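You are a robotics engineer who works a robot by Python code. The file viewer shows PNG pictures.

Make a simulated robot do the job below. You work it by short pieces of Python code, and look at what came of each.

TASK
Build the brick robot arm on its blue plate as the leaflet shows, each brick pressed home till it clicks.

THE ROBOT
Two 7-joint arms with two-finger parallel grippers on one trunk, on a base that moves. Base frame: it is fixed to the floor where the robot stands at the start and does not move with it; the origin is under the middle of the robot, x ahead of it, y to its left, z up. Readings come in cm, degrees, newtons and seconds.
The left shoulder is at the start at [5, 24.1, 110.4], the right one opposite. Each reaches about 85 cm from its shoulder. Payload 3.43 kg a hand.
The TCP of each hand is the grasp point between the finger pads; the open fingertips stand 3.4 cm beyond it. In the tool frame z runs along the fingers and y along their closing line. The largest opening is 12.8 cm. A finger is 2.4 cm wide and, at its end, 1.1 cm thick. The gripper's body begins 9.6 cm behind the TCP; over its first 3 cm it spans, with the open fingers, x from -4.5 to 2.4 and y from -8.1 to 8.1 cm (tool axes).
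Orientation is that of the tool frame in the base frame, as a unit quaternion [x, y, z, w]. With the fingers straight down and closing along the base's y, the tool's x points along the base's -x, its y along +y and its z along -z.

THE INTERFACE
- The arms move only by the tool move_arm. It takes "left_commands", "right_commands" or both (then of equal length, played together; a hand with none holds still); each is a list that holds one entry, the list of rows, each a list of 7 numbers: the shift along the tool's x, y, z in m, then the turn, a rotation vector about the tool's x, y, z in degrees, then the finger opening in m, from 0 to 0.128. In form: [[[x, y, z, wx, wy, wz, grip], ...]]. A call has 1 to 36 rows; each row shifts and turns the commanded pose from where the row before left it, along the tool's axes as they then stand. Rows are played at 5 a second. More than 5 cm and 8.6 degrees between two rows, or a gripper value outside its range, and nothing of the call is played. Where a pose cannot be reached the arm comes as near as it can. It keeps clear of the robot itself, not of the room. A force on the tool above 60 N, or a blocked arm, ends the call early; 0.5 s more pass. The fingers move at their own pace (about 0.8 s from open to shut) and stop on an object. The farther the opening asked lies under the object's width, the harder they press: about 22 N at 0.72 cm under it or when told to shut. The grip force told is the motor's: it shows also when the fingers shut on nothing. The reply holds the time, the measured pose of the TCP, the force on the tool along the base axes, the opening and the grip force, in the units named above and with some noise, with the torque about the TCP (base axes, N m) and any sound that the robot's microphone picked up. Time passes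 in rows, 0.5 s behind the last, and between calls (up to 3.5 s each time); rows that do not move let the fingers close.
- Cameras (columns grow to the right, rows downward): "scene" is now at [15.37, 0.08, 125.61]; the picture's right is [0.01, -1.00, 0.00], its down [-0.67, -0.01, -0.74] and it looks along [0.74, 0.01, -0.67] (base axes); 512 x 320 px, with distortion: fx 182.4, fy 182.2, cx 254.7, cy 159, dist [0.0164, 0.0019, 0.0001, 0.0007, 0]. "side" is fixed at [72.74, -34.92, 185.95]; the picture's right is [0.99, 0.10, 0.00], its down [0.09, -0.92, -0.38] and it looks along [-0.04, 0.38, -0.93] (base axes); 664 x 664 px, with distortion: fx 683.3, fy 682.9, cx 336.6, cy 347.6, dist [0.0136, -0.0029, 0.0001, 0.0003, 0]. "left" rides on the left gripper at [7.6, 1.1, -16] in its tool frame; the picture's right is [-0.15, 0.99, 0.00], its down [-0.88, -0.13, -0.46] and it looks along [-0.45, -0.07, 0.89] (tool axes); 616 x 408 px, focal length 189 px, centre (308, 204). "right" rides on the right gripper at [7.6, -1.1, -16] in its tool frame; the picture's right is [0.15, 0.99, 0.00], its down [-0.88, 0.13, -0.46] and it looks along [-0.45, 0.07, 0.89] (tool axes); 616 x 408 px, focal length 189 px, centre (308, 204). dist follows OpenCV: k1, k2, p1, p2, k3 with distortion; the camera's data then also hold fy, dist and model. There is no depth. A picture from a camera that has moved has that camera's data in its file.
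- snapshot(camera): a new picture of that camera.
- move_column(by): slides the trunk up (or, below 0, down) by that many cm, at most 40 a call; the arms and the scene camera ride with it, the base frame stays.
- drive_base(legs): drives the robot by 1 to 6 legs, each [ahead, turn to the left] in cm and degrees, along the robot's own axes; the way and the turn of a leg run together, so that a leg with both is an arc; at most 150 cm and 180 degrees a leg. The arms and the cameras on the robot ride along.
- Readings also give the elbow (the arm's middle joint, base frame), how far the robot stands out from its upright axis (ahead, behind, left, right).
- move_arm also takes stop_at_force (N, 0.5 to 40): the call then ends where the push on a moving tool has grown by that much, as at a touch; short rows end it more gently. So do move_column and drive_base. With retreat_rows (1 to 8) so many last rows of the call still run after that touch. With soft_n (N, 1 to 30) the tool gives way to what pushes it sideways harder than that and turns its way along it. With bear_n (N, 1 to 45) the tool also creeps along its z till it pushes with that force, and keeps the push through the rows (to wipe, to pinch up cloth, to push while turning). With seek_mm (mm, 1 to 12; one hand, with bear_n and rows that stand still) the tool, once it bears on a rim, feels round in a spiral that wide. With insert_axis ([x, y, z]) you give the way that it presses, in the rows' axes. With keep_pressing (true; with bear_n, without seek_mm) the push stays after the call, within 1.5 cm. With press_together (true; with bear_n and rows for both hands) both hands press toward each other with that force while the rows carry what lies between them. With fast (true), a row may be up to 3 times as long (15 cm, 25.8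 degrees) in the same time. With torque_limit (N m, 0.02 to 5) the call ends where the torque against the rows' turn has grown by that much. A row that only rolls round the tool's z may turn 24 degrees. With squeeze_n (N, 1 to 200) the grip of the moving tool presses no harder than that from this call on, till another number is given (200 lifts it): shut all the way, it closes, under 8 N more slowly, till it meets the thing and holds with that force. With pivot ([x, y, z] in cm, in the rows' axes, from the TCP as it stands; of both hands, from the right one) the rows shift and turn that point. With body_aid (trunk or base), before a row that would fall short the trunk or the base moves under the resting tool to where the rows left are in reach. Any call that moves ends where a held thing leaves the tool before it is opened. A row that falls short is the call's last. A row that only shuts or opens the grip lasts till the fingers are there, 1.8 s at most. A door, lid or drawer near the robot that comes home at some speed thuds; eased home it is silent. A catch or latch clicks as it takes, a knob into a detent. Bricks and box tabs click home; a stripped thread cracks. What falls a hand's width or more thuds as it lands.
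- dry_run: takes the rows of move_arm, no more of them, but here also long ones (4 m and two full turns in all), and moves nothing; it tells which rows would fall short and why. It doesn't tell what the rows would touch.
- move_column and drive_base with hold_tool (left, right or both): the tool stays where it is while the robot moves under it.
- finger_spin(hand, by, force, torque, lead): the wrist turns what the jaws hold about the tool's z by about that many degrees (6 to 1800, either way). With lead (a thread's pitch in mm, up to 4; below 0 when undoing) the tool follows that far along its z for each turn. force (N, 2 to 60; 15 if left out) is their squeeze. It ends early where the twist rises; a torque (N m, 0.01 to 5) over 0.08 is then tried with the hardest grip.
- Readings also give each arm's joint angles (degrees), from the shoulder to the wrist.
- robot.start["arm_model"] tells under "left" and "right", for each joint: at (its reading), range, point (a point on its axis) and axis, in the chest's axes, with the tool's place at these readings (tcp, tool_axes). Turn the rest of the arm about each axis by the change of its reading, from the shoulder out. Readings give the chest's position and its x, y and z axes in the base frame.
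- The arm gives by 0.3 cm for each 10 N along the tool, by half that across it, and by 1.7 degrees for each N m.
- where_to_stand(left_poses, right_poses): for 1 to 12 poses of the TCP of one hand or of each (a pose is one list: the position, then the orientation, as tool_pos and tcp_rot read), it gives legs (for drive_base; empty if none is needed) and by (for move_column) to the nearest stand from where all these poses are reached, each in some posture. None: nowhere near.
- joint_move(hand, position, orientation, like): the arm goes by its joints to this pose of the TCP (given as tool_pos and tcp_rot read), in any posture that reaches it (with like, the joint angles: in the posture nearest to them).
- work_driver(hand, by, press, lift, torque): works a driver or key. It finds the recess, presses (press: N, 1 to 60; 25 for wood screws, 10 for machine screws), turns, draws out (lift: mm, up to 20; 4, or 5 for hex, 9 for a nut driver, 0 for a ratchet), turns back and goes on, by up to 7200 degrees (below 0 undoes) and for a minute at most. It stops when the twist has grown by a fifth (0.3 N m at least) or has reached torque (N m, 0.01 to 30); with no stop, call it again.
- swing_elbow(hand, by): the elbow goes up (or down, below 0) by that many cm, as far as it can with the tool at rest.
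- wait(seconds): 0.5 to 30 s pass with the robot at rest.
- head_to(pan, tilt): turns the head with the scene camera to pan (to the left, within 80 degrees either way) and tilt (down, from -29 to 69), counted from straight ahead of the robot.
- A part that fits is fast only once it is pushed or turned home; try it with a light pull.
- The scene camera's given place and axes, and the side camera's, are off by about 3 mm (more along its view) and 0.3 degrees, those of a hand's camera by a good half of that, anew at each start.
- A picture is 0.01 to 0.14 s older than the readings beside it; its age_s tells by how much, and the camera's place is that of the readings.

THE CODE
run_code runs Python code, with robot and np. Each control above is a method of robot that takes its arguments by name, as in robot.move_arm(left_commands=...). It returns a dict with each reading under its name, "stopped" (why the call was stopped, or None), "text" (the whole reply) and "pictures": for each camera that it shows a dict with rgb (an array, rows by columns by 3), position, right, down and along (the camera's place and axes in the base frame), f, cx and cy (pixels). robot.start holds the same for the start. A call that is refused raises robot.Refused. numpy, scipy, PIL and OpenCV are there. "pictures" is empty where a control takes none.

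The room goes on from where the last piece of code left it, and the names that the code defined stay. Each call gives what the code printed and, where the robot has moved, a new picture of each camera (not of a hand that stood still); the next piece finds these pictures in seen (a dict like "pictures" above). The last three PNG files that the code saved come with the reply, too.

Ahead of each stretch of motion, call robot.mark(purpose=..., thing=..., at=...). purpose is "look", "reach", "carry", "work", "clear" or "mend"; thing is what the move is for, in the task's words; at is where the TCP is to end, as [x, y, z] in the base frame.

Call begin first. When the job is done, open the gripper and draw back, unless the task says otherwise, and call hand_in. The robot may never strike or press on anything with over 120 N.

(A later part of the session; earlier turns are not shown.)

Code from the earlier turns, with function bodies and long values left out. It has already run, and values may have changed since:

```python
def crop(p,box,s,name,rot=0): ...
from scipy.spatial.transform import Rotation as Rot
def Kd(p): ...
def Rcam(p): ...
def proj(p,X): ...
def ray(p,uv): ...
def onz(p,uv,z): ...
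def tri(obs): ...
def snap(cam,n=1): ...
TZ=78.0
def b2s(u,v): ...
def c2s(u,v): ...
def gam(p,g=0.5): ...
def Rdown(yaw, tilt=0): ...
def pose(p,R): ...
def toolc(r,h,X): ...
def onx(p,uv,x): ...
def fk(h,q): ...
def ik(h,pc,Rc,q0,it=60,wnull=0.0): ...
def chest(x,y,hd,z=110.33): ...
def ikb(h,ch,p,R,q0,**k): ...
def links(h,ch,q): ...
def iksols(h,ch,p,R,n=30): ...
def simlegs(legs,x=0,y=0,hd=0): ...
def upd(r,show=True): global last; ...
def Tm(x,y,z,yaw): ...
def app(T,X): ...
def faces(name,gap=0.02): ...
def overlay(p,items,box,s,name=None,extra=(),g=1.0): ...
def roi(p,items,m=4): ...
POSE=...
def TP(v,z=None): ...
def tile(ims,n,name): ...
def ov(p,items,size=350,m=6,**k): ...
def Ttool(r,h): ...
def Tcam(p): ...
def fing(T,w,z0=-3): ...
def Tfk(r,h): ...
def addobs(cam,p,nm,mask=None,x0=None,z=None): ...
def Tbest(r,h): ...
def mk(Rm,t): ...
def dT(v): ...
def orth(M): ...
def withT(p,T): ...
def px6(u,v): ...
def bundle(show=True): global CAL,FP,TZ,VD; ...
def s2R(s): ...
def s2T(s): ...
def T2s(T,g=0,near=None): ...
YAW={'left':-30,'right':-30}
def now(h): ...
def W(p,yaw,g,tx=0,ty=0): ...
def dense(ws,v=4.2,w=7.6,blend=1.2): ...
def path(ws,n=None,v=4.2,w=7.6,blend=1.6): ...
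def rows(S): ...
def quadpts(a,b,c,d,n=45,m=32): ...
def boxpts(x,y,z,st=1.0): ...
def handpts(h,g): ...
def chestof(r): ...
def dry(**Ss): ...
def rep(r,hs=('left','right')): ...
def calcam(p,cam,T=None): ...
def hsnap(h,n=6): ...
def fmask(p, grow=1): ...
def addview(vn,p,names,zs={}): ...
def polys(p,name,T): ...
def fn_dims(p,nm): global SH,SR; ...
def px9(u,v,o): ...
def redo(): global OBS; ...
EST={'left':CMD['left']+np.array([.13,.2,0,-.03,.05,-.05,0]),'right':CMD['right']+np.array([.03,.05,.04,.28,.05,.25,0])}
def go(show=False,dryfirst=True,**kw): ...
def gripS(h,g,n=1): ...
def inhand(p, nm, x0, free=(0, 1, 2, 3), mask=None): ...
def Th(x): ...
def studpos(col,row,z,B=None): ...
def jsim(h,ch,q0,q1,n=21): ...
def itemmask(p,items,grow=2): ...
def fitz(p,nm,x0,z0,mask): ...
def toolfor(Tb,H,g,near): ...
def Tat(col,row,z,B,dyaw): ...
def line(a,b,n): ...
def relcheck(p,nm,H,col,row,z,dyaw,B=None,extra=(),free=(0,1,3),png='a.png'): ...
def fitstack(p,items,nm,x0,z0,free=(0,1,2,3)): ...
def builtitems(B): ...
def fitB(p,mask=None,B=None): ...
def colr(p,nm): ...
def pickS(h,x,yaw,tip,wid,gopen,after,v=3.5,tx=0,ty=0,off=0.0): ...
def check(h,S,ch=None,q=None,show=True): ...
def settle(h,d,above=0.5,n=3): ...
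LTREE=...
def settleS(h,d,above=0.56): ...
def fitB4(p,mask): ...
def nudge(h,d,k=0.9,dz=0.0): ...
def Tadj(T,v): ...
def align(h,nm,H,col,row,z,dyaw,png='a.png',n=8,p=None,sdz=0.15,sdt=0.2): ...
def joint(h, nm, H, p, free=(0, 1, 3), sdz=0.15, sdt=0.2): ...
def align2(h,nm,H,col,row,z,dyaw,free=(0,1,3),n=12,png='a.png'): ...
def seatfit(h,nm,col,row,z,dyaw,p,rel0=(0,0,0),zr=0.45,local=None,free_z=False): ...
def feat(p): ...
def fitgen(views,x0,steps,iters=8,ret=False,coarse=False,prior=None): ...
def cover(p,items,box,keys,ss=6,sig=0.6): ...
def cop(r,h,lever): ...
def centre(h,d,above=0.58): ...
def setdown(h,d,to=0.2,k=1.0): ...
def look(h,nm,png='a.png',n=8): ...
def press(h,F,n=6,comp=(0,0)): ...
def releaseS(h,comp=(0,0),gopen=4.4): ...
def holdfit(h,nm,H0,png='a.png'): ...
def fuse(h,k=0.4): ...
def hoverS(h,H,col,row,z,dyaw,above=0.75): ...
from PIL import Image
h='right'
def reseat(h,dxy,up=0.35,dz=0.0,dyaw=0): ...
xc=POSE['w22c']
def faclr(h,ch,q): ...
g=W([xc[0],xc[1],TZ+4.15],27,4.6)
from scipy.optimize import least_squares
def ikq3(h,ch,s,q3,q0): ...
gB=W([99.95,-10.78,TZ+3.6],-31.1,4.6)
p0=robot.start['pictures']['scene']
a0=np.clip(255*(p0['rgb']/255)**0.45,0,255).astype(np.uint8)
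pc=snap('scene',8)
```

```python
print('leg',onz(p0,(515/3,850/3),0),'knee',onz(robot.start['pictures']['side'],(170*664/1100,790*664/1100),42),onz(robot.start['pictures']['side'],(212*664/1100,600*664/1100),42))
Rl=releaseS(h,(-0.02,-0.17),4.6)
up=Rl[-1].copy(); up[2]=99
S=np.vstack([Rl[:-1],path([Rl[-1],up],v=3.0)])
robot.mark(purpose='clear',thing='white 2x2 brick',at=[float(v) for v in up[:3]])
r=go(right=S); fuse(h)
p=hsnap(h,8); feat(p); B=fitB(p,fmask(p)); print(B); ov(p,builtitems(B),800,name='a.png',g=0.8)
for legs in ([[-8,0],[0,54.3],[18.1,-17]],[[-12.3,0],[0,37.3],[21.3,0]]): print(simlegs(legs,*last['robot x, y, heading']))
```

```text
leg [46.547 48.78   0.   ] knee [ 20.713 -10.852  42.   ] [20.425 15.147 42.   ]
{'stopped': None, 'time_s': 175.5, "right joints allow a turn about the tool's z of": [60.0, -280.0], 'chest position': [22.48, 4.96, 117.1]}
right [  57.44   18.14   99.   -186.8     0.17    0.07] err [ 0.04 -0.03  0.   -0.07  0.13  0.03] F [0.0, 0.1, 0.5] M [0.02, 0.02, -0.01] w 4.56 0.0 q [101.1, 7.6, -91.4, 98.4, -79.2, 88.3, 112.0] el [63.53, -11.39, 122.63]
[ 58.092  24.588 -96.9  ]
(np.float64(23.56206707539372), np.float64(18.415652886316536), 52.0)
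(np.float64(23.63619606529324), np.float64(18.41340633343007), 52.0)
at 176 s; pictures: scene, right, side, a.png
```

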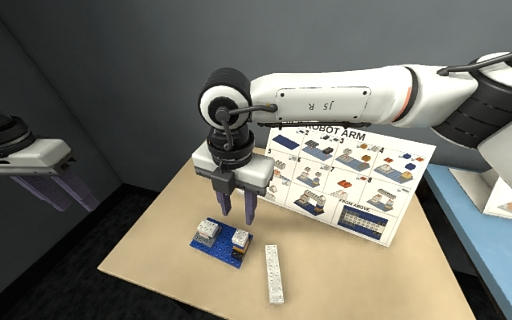

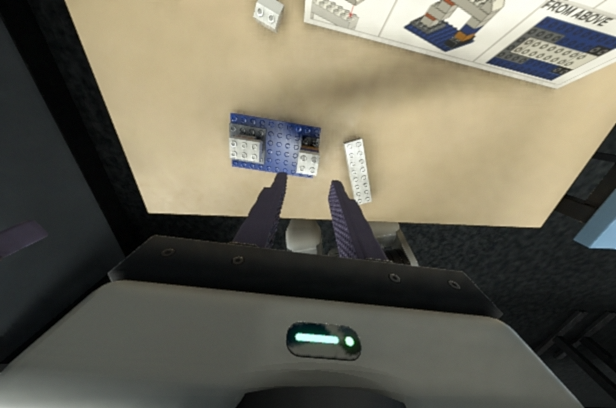

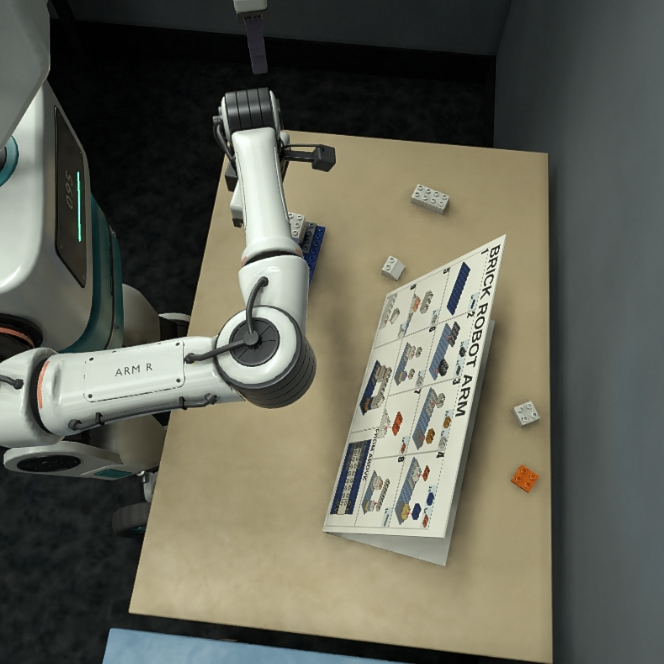

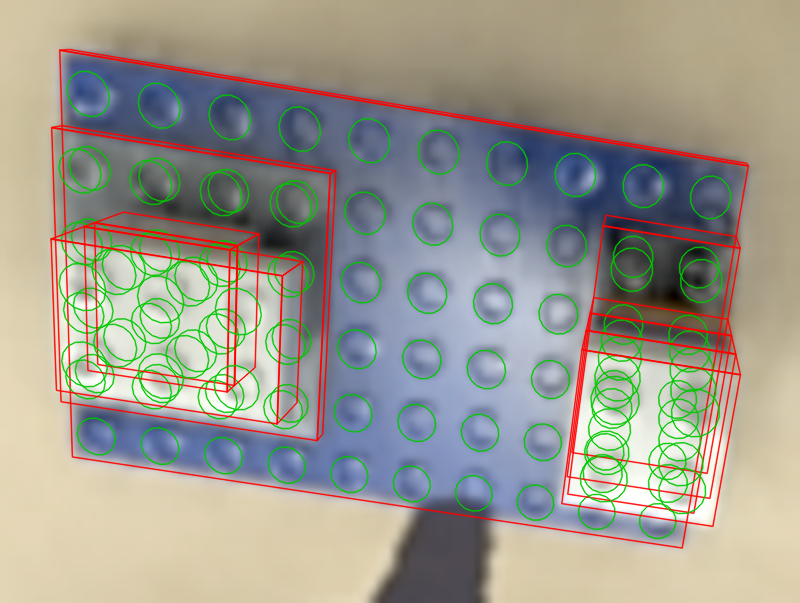

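```python
POSE['base']=list(B)
robot.mark(purpose='reach',thing='white 2x2 brick behind the leaflet',at=[43.6,50.1,103.3])
r=upd(robot.move_column(by=4.3),False); print(r['stopped'],r['chest position'],r['trunk travel left (down, up)'])
r=upd(robot.drive_base(legs=[[-8,0],[0,54.3],[18.1,-17]]),True)
CMD={}
YAW['right']+=37.3; YAW['left']+=37.3
for hh in ('left','right'):
    EST[hh]=now(hh); YAW[hh]=EST[hh][3]
print(EST)
```

```text
None [22.46, 4.96, 121.2] [-38.5, 1.6]
time_s: 185.5
left_tool_pos: [12.11, 71.95, 103.35]
left_tcp_rot: [-0.459, 0.888, 0.0, 0.0]
left_wrist_force: [0.3, 0.5, -0.4]
left_moment: [-0.01, -0.01, -0.01]
left_width: 5.18
left_gripper_force: 0.1
left_joint angles: [79.5, 78.2, -67.4, 110.1, 92.2, -102.1, 31.9]
left_elbow: [-14.2, 58.81, 120.29]
right_tool_pos: [40.58, 48.91, 103.38]
right_tcp_rot: [0.96, 0.28, 0.0, -0.002]
right_wrist_force: [-0.4, 0.5, -0.6]
right_moment: [-0.02, -0.02, 0.03]
right_width: 4.56
right_gripper_force: 0.2
right_joint angles: [101.5, 7.6, -91.5, 98.3, -78.7, 88.3, 111.9]
right_elbow: [64.11, 29.83, 127.22]
trunk travel left (down, up): [-38.3, 1.8]
robot x, y, heading: [22.4, 16.47, 54.2]
stands out: [46.9, 28.0, 60.4, 30.8]
chest position: [22.11, 16.47, 121.17]
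chest axes: [[0.583, 0.8124, 0.0], [-0.8124, 0.583, 0.0], [0.0, 0.0, 1.0]]
head pan, tilt: [0.6, 41.8]
stops so far: 1
stopped in leg 3: the robot was blocked (the scanner: something stands in the base's way); the commanded pose is now the measured one
{'left': array([ 12.154,  71.86 , 103.319,  54.597,   0.034,  -0.101,   5.2  ]), 'right': array([  40.639,   48.874,  103.281, -147.325,    0.158,    0.008,    4.6  ])}
at 186 s; pictures: scene, right, left, side
```

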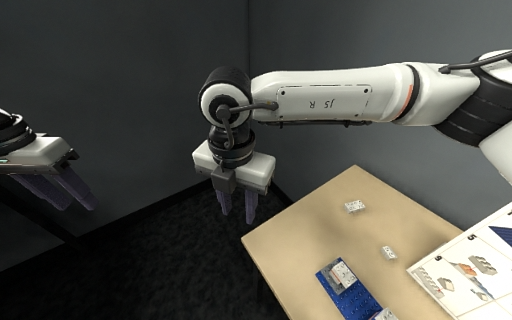

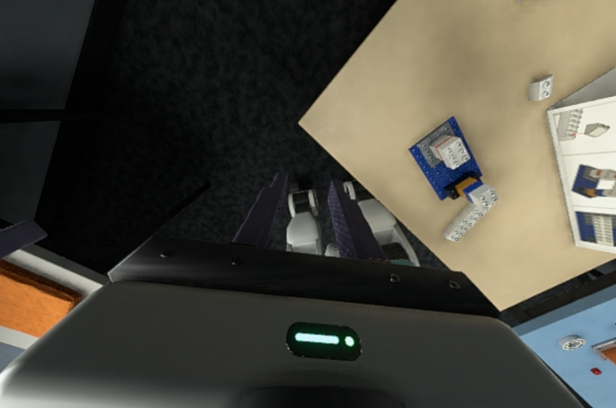

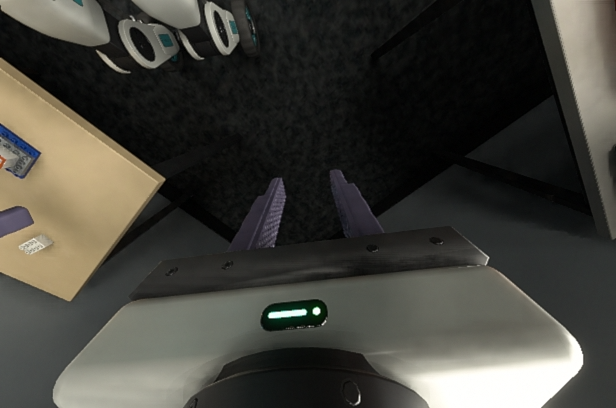

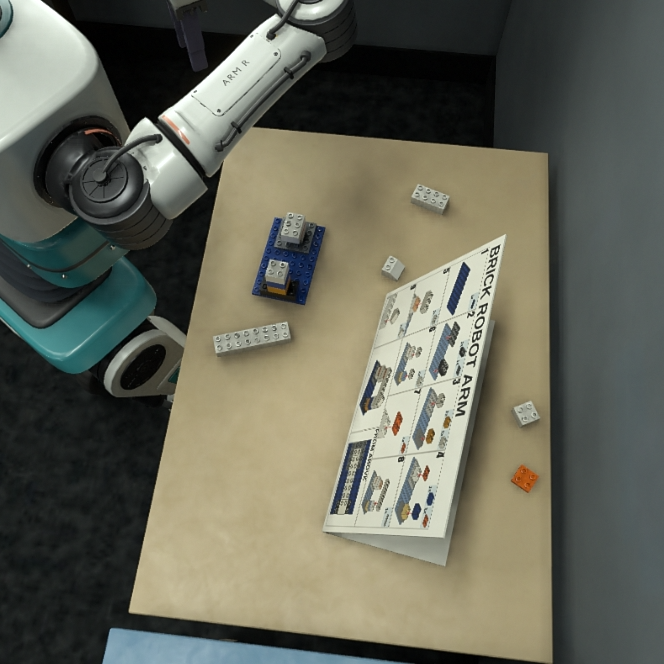

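```python
ch=chestof(last); print(ch[0])
out=''
for gg,qs in ((g,[90,60,-140,45,-45,60,165]),(gB,[90,60,-140,45,-45,60,-130])):
  for q3 in (-145,-135,-125,-110):
    q,e=ikq3(h,ch,gg,q3,np.array(qs,float)); print(q.round(),links(h,ch,q)[3].round(),'fa %.1f e %.2f'%(faclr(h,ch,q),e))
e=EST[h].copy()
ws=[e,W([70,32,111],-232,4.6),W([88,18,112],-295,4.6),W([99.0,3,111],-331,4.6),W([xc[0],xc[1],104],-333,4.6),W([xc[0],xc[1],98],-333,4.6)]
S=path(ws,v=4.2); check(h,S); dry(right=S)
S2=np.vstack([S[::2],S[-1:],path([S[-1],W([xc[0],xc[1],TZ+4.15],-333,4.6)])[1:]]); check(h,S2); r_=dry(right=S2)
```

```text
[ 22.11  16.47 121.17]
[  95.   76. -145.   45.  -49.   58.  164.] [ 74.  -4. 120.] fa 2.7 e 0.00
[  90.   78. -135.   45.  -55.   60.  165.] [ 74.  -4. 120.] fa 2.5 e 0.00
[  84.   79. -125.   45.  -59.   61.  166.] [ 73.  -5. 119.] fa 2.3 e 0.00
[  74.   80. -110.   45.  -65.   63.  167.] [ 73.  -5. 118.] fa 2.0 e 0.00
[  78.   77. -145.   28.  -26.   62. -160.] [ 73.  -5. 118.] fa 1.9 e 0.00
[  73.   78. -135.   28.  -33.   62. -158.] [ 73.  -5. 118.] fa 1.8 e 0.00
[  68.   79. -125.   28.  -39.   63. -157.] [ 73.  -6. 117.] fa 1.7 e 0.00
[  60.   80. -110.   28.  -46.   64. -156.] [ 73.  -6. 117.] fa 1.5 e 0.00
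right rows 30 clr [ 3.5  1.8 16.7 13.2] err 1.47 mg 1 q [ 140.   86. -146.   52.  -83.   88.  171.] el [ 72.  -9. 123.]
dry: right hand would fall short: row 21, 22 (row 21: joint 3, 7 at its end (1 is at the shoulder); short by 1.9 cm and 5.0 degrees; another posture of the arm reaches the last pose; with body_aid the robot looks for a place from which the rows are in reach)
right rows 22 clr [1.8 1.8 0.8 2.7] err 1.42 mg 1 q [  95.   76. -145.   45.  -49.   58.  164.] el [ 74.  -4. 120.]
dry: right hand would fall short: row 11, 12, 13, 14, 15, 16, 17, 18, 19, 20 (row 11: joint 3, 7 at its end (1 is at the shoulder); short by 5.4 cm and 12.0 degrees; another posture of the arm reaches the last pose; with body_aid the robot looks for a place from which the rows are in reach)
at 186 s; pictures: scene, side
```

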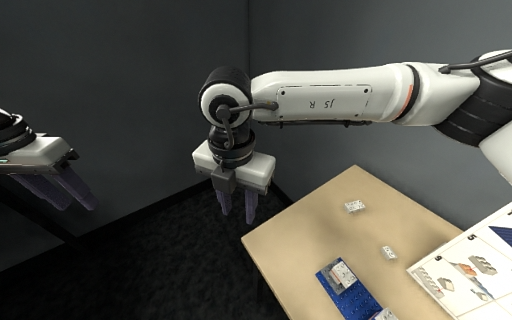

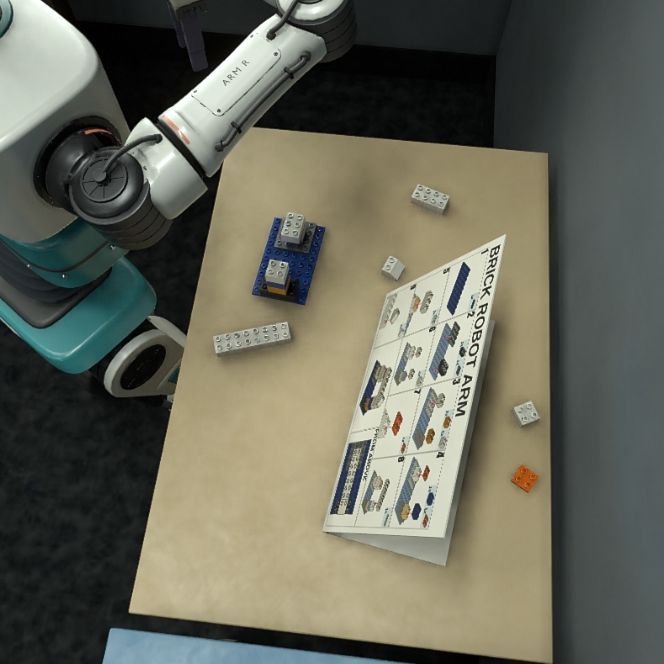

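```python
for P in ([88,18,112],[94,10,112],[98.5,2,111],[99.2,-.4,106],[99.4,-.4,100],[99.6,-.4,95],[99.8,-.4,90],[99.9,-.45,86],[99.9,-.45,82]):
    s=W(P,-320,4.6); o=''
    for q3 in (-145,-135,-120,-100):
        q,e_=ikq3(h,ch,s,q3,np.array([100,70,-140,45,-55,70,160.])); o+=' | q1 %3.0f q2 %3.0f yawlim %4.0f ez %3.0f fa %4.1f'%(q[0],q[1],-320-(169-q[6]),links(h,ch,q)[3][2],faclr(h,ch,q))
    print(P,o)
def yawscan(P):
    o=[]
    for yw in (-333,-328,-323,-318,-313):
        X=app(s2T(W(P,yw,4.6)),handpts(h,4.6)); o.append('%d: %.1f/%.1f'%(yw,LTREE.query(X)[0].min(),106.8-X[:,0].max()))
    print(P,o)
for P in ([98.5,0,106],[99,-.4,100],[99,-.4,95],[99.4,-.4,90],[99.9,-.45,86],[99.9,-.45,82]): yawscan(P)
```

```text
[88, 18, 112]  | q1 157 q2  74 yawlim -289 ez 129 fa 23.8 | q1 149 q2  76 yawlim -288 ez 128 fa 22.5 | q1 138 q2  78 yawlim -288 ez 126 fa 20.9 | q1 121 q2  80 yawlim -287 ez 125 fa 19.4
[94, 10, 112]  | q1 159 q2  79 yawlim -306 ez 127 fa 21.7 | q1 152 q2  81 yawlim -306 ez 126 fa 20.9 | q1 140 q2  82 yawlim -306 ez 125 fa 20.0 | q1 123 q2  83 yawlim -306 ez 124 fa 19.0
[98.5, 2, 111]  | q1 159 q2  81 yawlim -324 ez 126 fa 20.5 | q1 152 q2  82 yawlim -324 ez 126 fa 20.0 | q1 140 q2  83 yawlim -325 ez 125 fa 19.3 | q1 124 q2  84 yawlim -325 ez 124 fa 18.6
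[99.2, -0.4, 106]  | q1 158 q2  87 yawlim -327 ez 123 fa 17.1 | q1 149 q2  87 yawlim -327 ez 123 fa 16.9 | q1 136 q2  88 yawlim -327 ez 123 fa 16.6 | q1 117 q2  88 yawlim -328 ez 122 fa 16.4
[99.4, -0.4, 100]  | q1 150 q2  90 yawlim -327 ez 121 fa 13.6 | q1 140 q2  90 yawlim -327 ez 121 fa 13.6 | q1 125 q2  90 yawlim -327 ez 121 fa 13.6 | q1 105 q2  90 yawlim -327 ez 121 fa 13.6
[99.6, -0.4, 95]  | q1 138 q2  89 yawlim -327 ez 121 fa 10.8 | q1 128 q2  89 yawlim -327 ez 121 fa 10.8 | q1 114 q2  89 yawlim -327 ez 121 fa 10.8 | q1  94 q2  89 yawlim -327 ez 121 fa 10.7
[99.8, -0.4, 90]  | q1 122 q2  85 yawlim -329 ez 122 fa  7.9 | q1 114 q2  86 yawlim -329 ez 121 fa  7.8 | q1 101 q2  87 yawlim -329 ez 121 fa  7.6 | q1  83 q2  87 yawlim -329 ez 120 fa  7.5
[99.9, -0.45, 86]  | q1 109 q2  81 yawlim -333 ez 122 fa  5.4 | q1 102 q2  82 yawlim -332 ez 121 fa  5.2 | q1  91 q2  83 yawlim -332 ez 120 fa  5.0 | q1  75 q2  84 yawlim -331 ez 119 fa  4.7
[99.9, -0.45, 82]  | q1  95 q2  76 yawlim -338 ez 120 fa  2.7 | q1  90 q2  78 yawlim -337 ez 120 fa  2.5 | q1  80 q2  79 yawlim -335 ez 119 fa  2.2 | q1  67 q2  80 yawlim -334 ez 118 fa  1.8
[98.5, 0, 106] ['-333: 6.6/3.2', '-328: 6.4/2.8', '-323: 6.2/2.5', '-318: 6.0/2.2', '-313: 5.9/1.9']
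[99, -0.4, 100] ['-333: 6.2/2.7', '-328: 6.0/2.3', '-323: 5.8/2.0', '-318: 5.6/1.7', '-313: 5.5/1.4']
[99, -0.4, 95] ['-333: 5.0/2.7', '-328: 4.7/2.3', '-323: 4.4/2.0', '-318: 4.2/1.7', '-313: 4.1/1.4']
[99.4, -0.4, 90] ['-333: 2.5/2.3', '-328: 3.0/1.9', '-323: 3.5/1.6', '-318: 3.8/1.3', '-313: 3.7/1.0']
[99.9, -0.45, 86] ['-333: 2.4/1.8', '-328: 2.8/1.4', '-323: 3.3/1.1', '-318: 3.7/0.8', '-313: 3.5/0.5']
[99.9, -0.45, 82] ['-333: 1.7/1.8', '-328: 2.2/1.4', '-323: 2.7/1.1', '-318: 3.0/0.8', '-313: 2.9/0.5']
at 186 s; pictures: none, as the robot has not moved
```

```python
e=EST[h].copy()
ws=[e,W([70,32,109],-228,4.6),W([87,19,111.5],-279,4.6),W([94,10,111.5],-301,4.6),W([98.5,1.5,110],-319,4.6),W([99,-.4,103],-322,4.6),W([99.2,-.45,95],-323,4.6),W([99.5,-.45,89],-325,4.6)]
S=path(ws,v=4.0); check(h,S); r_=dry(right=S)
S2=np.vstack([S,[W([99.7,-.45,86],-329,4.6),W([xc[0],xc[1],83.7],-332,4.6),W([xc[0],xc[1],TZ+4.15],-333,4.6)]]); check(h,S2); r2=dry(right=S2)
if r2['text']=='every row is in reach':
    robot.mark(purpose='reach',thing='white 2x2 brick behind the leaflet',at=[99.5,-0.45,89.0])
    r=go(right=S); fuse(h)
    print('fa',faclr(h,chestof(last),np.array(last['right_joint angles'])))
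    x=look(h,'w22c'); print(x)
```

```text
right rows 30 clr [3.2 1.6 7.7 6.9] err 0.01 mg 2 q [  98.   87. -118.   55.  -77.   74.  165.] el [ 72.  -9. 121.]
dry: every row is in reach
right rows 33 clr [1.8 1.6 0.8 2.3] err 0.01 mg 2 q [  83.   79. -124.   45.  -60.   61.  166.] el [ 73.  -5. 119.]
dry: every row is in reach
{'stopped': None, 'time_s': 192.0, "right joints allow a turn about the tool's z of": [0.0, -330.0], 'chest position': [22.11, 16.47, 121.13], 'stops so far': 1}
right [  99.54   -0.29   88.93 -324.81    0.31    0.12] err [ 0.04  0.16 -0.07  0.19  0.31  0.12] F [-0.4, 0.9, -0.8] M [-0.02, 0.0, -0.01] w 4.56 0.0 q [88.3, 86.8, -107.9, 54.8, -78.8, 74.1, 165.6] el [71.73, -8.56, 120.31]
fa 6.745954283246653
w22c [99.968 -0.412 27.078] prior [99.919 -0.452 27.027] freez [99.924 -0.466 27.306 78.121]
read-cmd [0.025 0.094]
[99.943 -0.506 26.963]
at 192 s; pictures: scene, right, side, a.png
```

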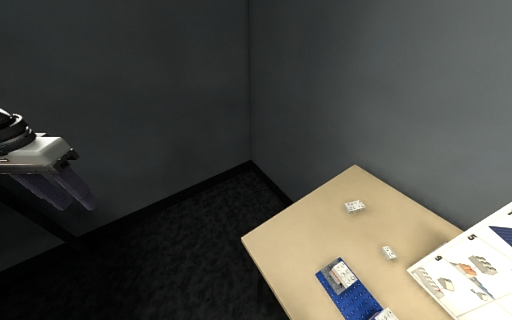

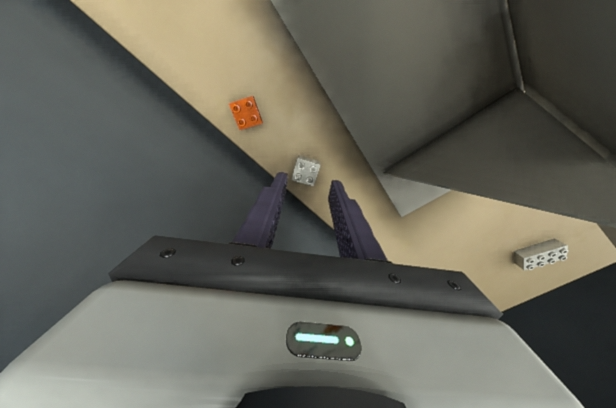

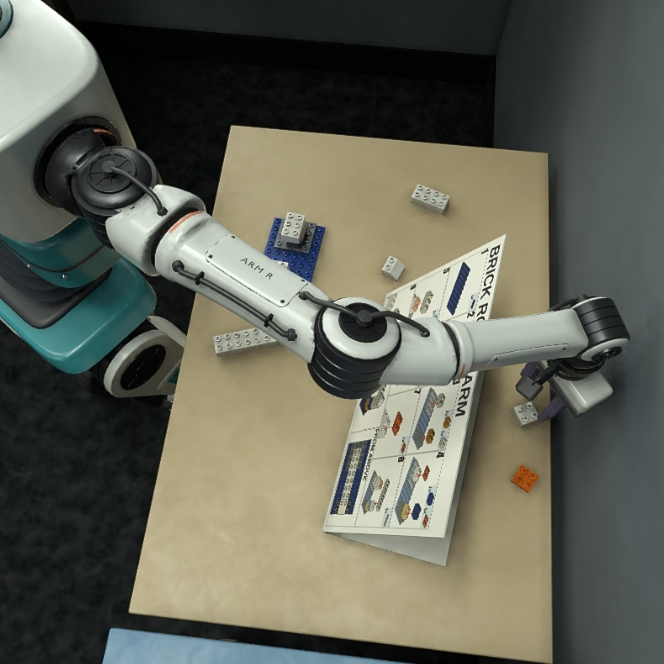

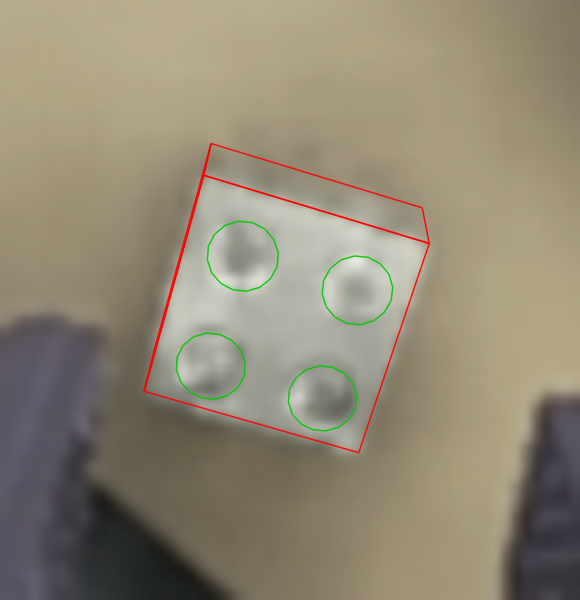

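```python
e=EST[h].copy(); yw=x[2]-360
gp=W([x[0],x[1],TZ+3.4+0.75],yw,4.6)
A=path([e,W([99.75,x[1],86],-329.3,4.6),W([x[0],x[1],83.7],-332.3,4.6),gp],v=1.5,blend=1.0,n=7)
gc=gp.copy(); gc[6]=2.2
S=np.vstack([A,[gc],[gc]])
print(S.round(2)); check(h,S)
robot.mark(purpose='reach',thing='white 2x2 brick behind the leaflet',at=[float(v) for v in gp[:3]])
r=go(right=S)
print('fa',faclr(h,chestof(last),np.array(last['right_joint angles'])))
H2c=holdfit(h,'w22c',np.array([0,0,4.15,0,0,0.]))
```

```text
[[  99.52   -0.39   88.97 -324.92    0.12    0.05    4.6 ]
 [  99.55   -0.4    88.54 -325.57    0.1     0.04    4.6 ]
 [  99.64   -0.45   87.38 -327.27    0.06    0.02    4.6 ]
 [  99.74   -0.49   86.13 -329.08    0.01    0.      4.6 ]
 [  99.84   -0.51   84.88 -330.76    0.      0.      4.6 ]
 [  99.93   -0.51   83.63 -332.17    0.      0.      4.6 ]
 [  99.94   -0.51   82.48 -332.85    0.      0.      4.6 ]
 [  99.94   -0.51   82.06 -333.04    0.      0.      4.6 ]
 [  99.94   -0.51   82.06 -333.04    0.      0.      2.2 ]
 [  99.94   -0.51   82.06 -333.04    0.      0.      2.2 ]]
right rows 9 clr [1.8 1.6 0.8 2.1] err 0.01 mg 4 q [  76.   79. -113.   45.  -64.   63.  167.] el [ 73.  -5. 119.]
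{'stopped': None, 'time_s': 194.6, 'left_mean force': [-0.06, 0.25, -0.07], 'right_mean force': [-0.22, -0.02, 0.13], "right joints allow a turn about the tool's z of": [0.0, -340.0], 'chest position': [22.11, 16.47, 121.13], 'stops so far': 1}
right [ 100.05   -0.32   82.03 -332.82   -0.16    0.04] err [ 0.11  0.19 -0.03  0.22 -0.16  0.04] F [-0.9, 0.5, -0.3] M [0.05, 0.01, -0.02] w 3.06 19.8 q [74.9, 79.0, -111.7, 44.4, -64.0, 63.2, 166.8] el [73.41, -5.1, 118.49]
fa 2.059781694728172
H [ 0.013  0.022  4.15  -0.567  0.     0.   ] freez [ 0.163 -0.019  3.825 -0.455  0.     0.   ]
at 195 s; pictures: scene, right, side, a.png
```

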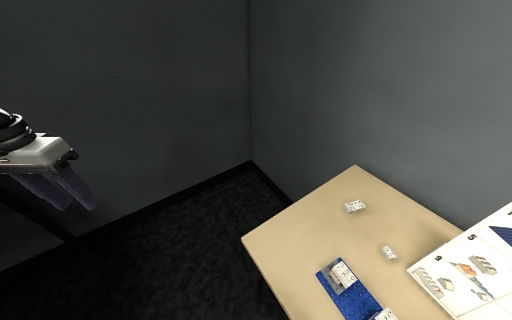

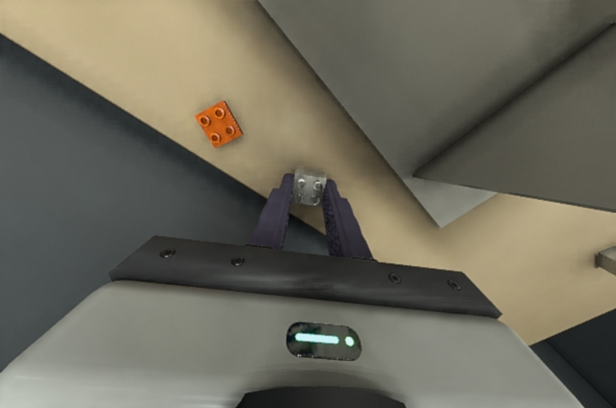

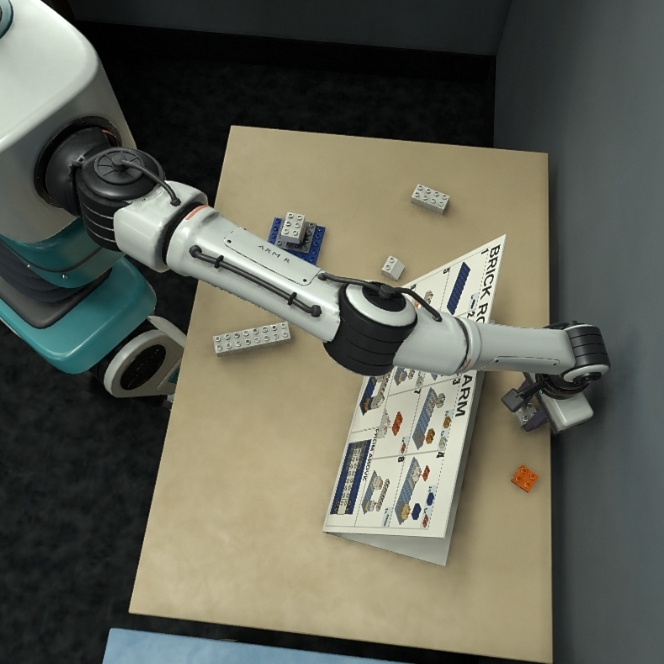

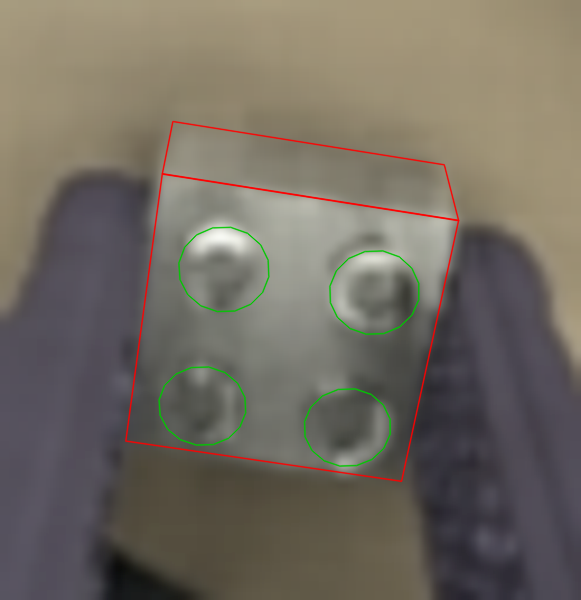

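```python
H2c=np.array([0.0,0.01,4.13,-0.4,0,0])
YAW[h]=-97; sT=hoverS(h,H2c,2.5,2.5,5.76,0,0.85); YAW[h]=EST[h][3]; print(sT)
e=EST[h].copy(); G=2.2
ws=[e,W([99.85,-.5,84.5],-331,G),W([99.5,-.45,89],-325,G),W([99.2,-.45,95],-323,G),W([99,-.4,103],-322,G),W([98.3,1.5,110.5],-318,G),W([93,10,112],-290,G),W([85,19,111],-250,G),W([72,26,102],-175,G),W([sT[0]+1.5,sT[1],sT[2]+3.5],sT[3]-5,G),sT]
Sall=path(ws,v=4.2,w=8.0,blend=1.3); print(len(Sall)); check(h,Sall)
print(np.abs(np.diff(Sall[:,3])).max())
k=10
print(Sall[:12].round(1))
Sd=np.vstack([Sall[:k+1],Sall[k+2::2],Sall[-1:]]); r_=dry(right=Sd)
```

```text
[ 58.467  27.766  88.649 -96.5     0.      0.      2.2  ]
38
right rows 37 clr [1.8 1.6 0.7 2.1] err 0.01 mg 1 q [  91.   61. -113.  135. -105.   75.   47.] el [ 76.   5. 121.]
7.8659459459460095
[[  99.9   -0.5   82.1 -333.    -0.    -0.     2.2]
 [  99.9   -0.5   83.4 -331.8   -0.    -0.     2.2]
 [  99.7   -0.5   87.  -327.7   -0.    -0.     2.2]
 [  99.4   -0.5   91.2 -324.4    0.     0.     2.2]
 [  99.2   -0.4   95.3 -323.1    0.     0.     2.2]
 [  99.1   -0.4   99.4 -322.4    0.     0.     2.2]
 [  98.9   -0.1  103.5 -321.5    0.     0.     2.2]
 [  98.6    0.8  107.5 -319.5    0.     0.     2.2]
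 [  97.8    2.2  110.3 -315.5    0.     0.     2.2]
 [  96.4    4.5  111.  -308.2    0.     0.     2.2]
 [  95.     6.9  111.4 -300.3    0.     0.     2.2]
 [  93.5    9.2  111.8 -292.4    0.     0.     2.2]]
dry: every row is in reach
at 195 s; pictures: scene, side
```

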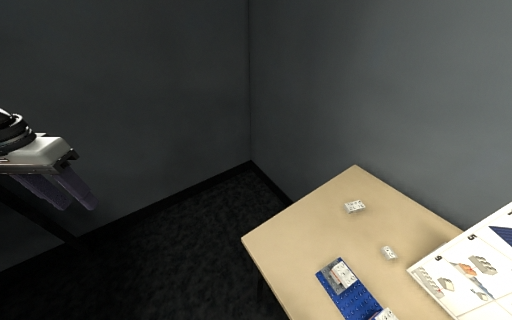

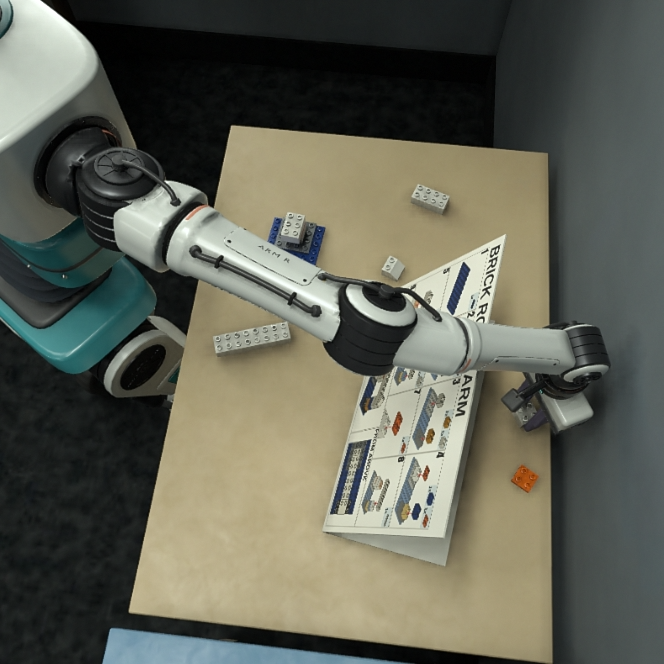

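```python
S=path(ws,v=4.2,w=8.0,blend=1.3,n=36); print(np.abs(np.diff(S[:,3])).max(),np.linalg.norm(np.diff(S[:,:3],axis=0),axis=1).max())
robot.mark(purpose='carry',thing='white 2x2 brick',at=[float(v) for v in sT[:3]])
r=go(right=S); fuse(h)
d=align2(h,'w22c',H2c,2.5,2.5,5.76,0); print(d)
```

```text
8.084444444444529 4.243992671203108
{'stopped': None, 'time_s': 202.3, "right joints allow a turn about the tool's z of": [130.0, -220.0], 'chest position': [22.07, 16.54, 121.31], 'stops so far': 1}
right [ 58.52  27.93  88.89 -96.58   0.05   0.05] err [ 0.05  0.16  0.24 -0.08  0.05  0.05] F [0.2, -0.2, -0.8] M [0.04, 0.08, -0.02] w 3.06 19.7 q [82.8, 62.7, -103.0, 135.1, -106.3, 78.7, 45.3] el [75.48, 3.76, 118.78]
joint: H [-0.012 -0.007  4.13   1.554] rel [-0.175 -0.027  0.976] [-0.049 -0.005  1.976]
base [ 58.123  24.552 -96.987] tool z,tilt [88.762  0.042 -0.083] (read [88.888  0.054  0.053] cmd [88.744  0.022  0.021] )
  rel [-0.191 -0.01   0.963] [-0.042 -0.083  0.01 ]
[-0.014 -0.191 -0.963 -0.01   0.     0.     0.   ]
at 202 s; pictures: scene, right, side, a.png
```

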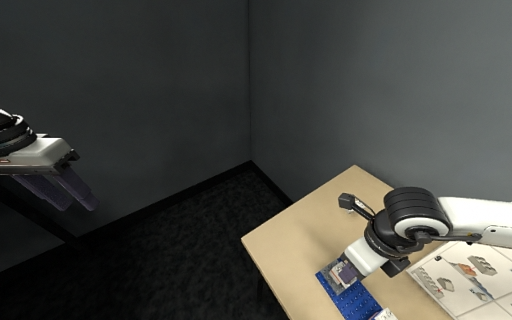

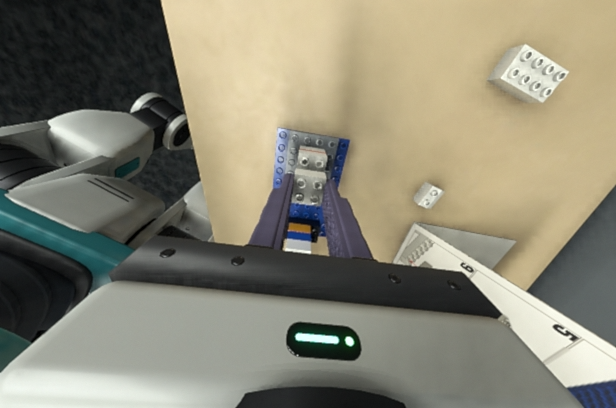

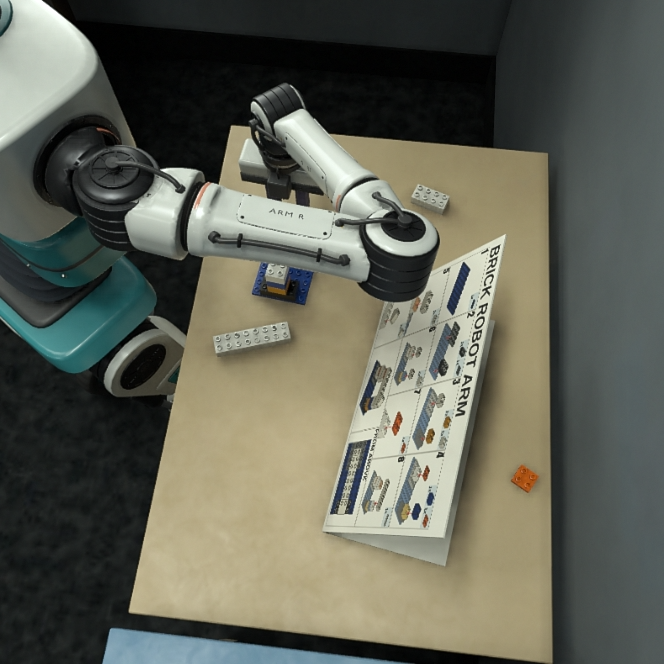

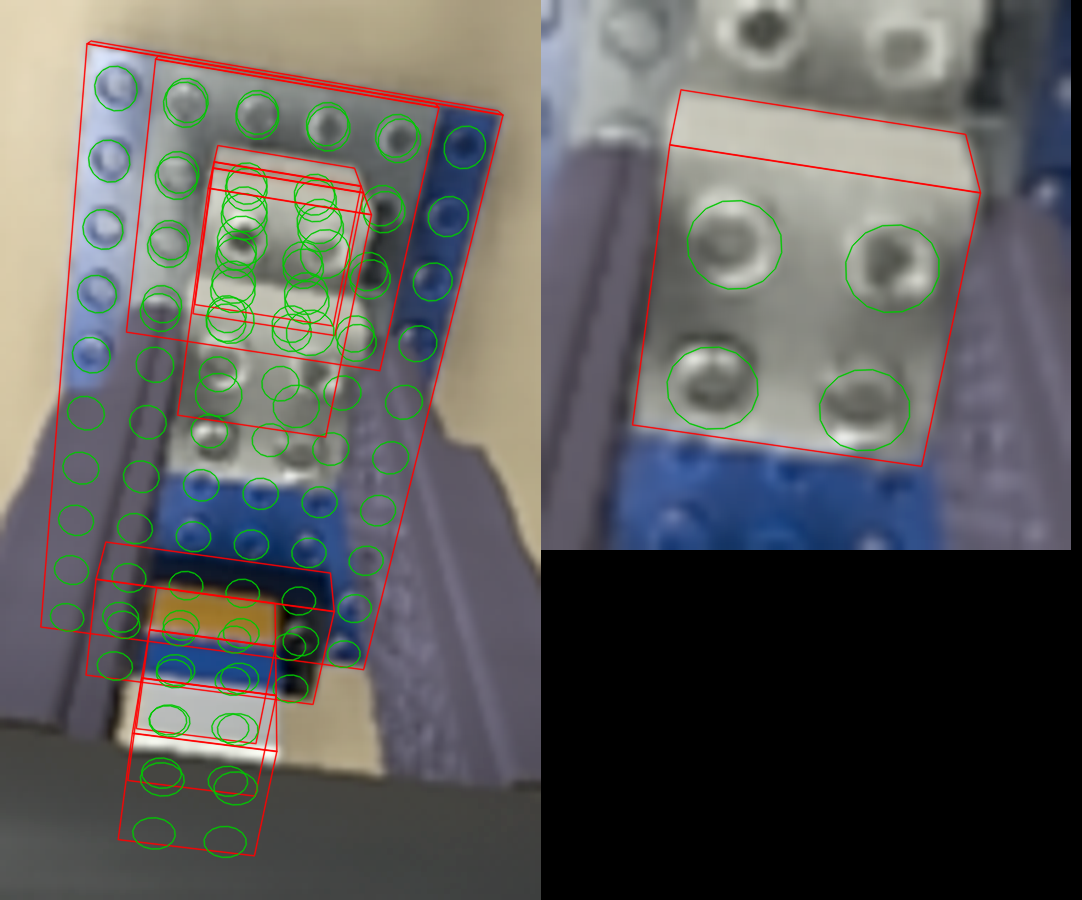

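```python
robot.mark(purpose='carry',thing='white 2x2 brick',at=[float(v) for v in (EST[h][:3]+d[:3]+[0,0,.58])])
dd=d.copy(); dd[1]=-0.12
r=centre(h,dd,0.62)
d=align2(h,'w22c',H2c,2.5,2.5,5.76,0); print(d)
```

```text
{'stopped': None, 'time_s': 202.7, "right joints allow a turn about the tool's z of": [130.0, -220.0], 'chest position': [22.08, 16.55, 121.31], 'stops so far': 1}
right [ 58.39  27.74  88.42 -96.63   0.24  -0.12] err [-0.08  0.03  0.02 -0.1   0.22 -0.14] F [0.0, -0.4, 0.0] M [0.05, 0.0, -0.02] w 3.06 19.8 q [82.1, 62.6, -103.4, 135.0, -107.0, 78.3, 45.5] el [75.51, 3.7, 118.66]
joint: H [-0.008 -0.007  4.13   1.602] rel [-0.014 -0.102  0.574] [-0.144 -0.064  1.962]
base [ 58.084  24.542 -96.992] tool z,tilt [88.351  0.158 -0.056] (read [88.423  0.243 -0.118] cmd [88.401  0.022  0.021] )
  rel [-0.007 -0.085  0.552] [-0.158 -0.057 -0.038]
[ 0.084 -0.018 -0.552  0.038  0.     0.     0.   ]
at 203 s; pictures: scene, right, side, a.png
```

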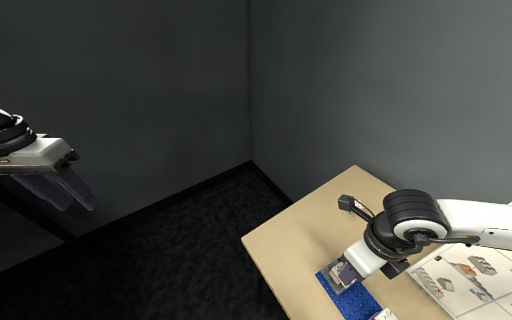

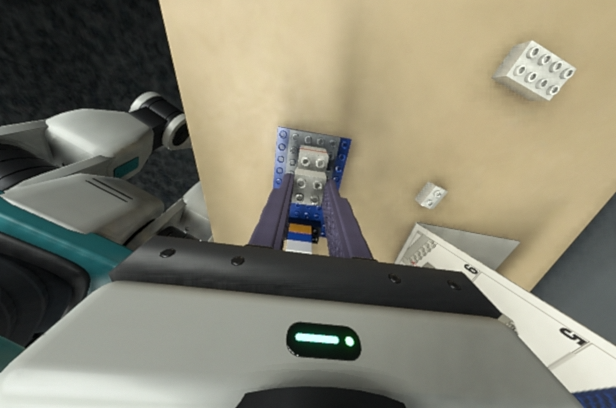

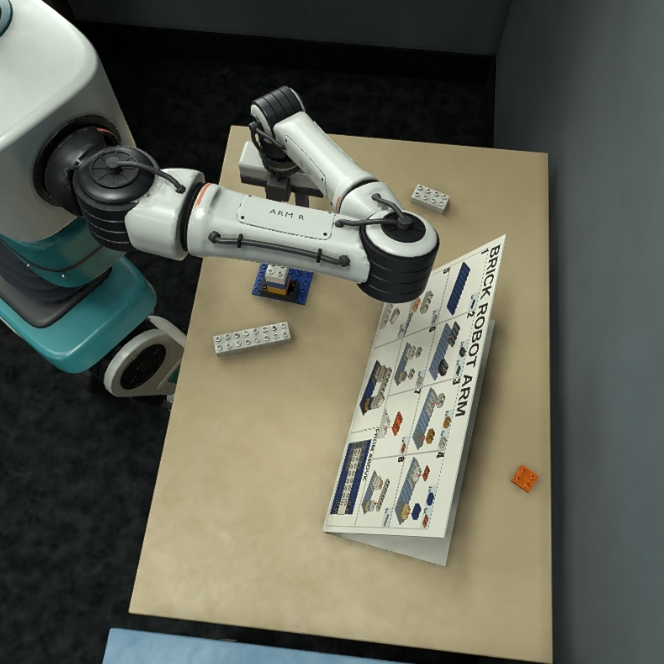

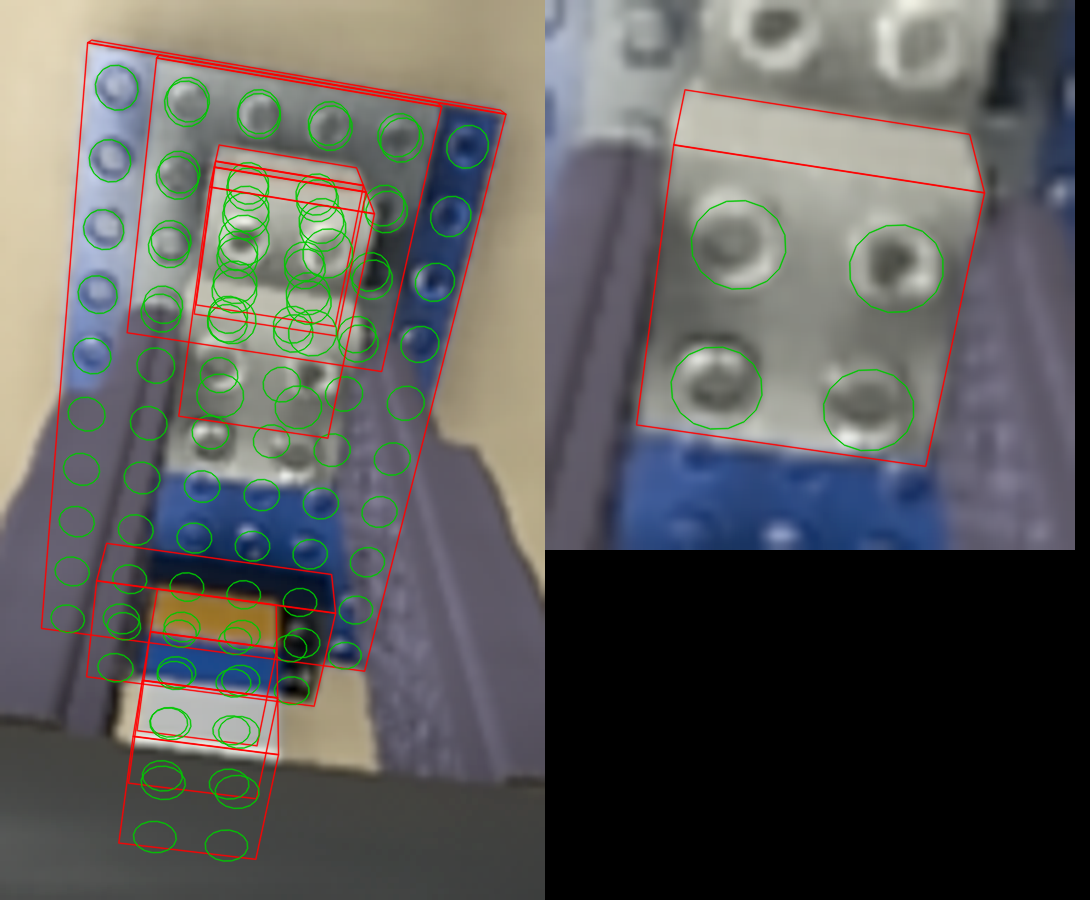

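```python
robot.mark(purpose='carry',thing='white 2x2 brick',at=[float(v) for v in (EST[h][:3]+d[:3]+[0,0,.3])])
dd=d.copy(); dd[:2]=[0.05,0.0]
r=setdown(h,dd,to=0.2)
d=align2(h,'w22c',H2c,2.5,2.5,5.76,0); print(d)
```

```text
{'stopped': None, 'time_s': 203.8, 'left_mean force': [0.22, -0.3, -0.11], 'right_mean force': [0.54, -0.82, 3.41], "right joints allow a turn about the tool's z of": [130.0, -220.0], 'chest position': [22.05, 16.54, 121.31], 'stops so far': 1}
right [ 58.54  27.73  88.22 -96.67   0.03  -0.16] err [ 0.02  0.02  0.17 -0.14  0.01 -0.19] F [0.2, -0.4, 4.0] M [-0.1, -0.04, 0.02] w 3.06 19.7 q [81.8, 62.6, -103.5, 134.7, -107.4, 78.2, 45.3] el [75.45, 3.58, 118.64]
joint: H [-0.017 -0.013  4.13   0.991] rel [-0.038  0.029  0.326] [ 0.018 -0.014  1.349]
base [ 58.087  24.502 -97.025] tool z,tilt [88.104  0.039 -0.094] (read [88.223  0.032 -0.165] cmd [88.049  0.022  0.021] )
  rel [-0.055  0.063  0.305] [-0.038 -0.094 -0.046]
[-0.069 -0.047 -0.305  0.046  0.     0.     0.   ]
at 204 s; pictures: scene, side, a.png
```

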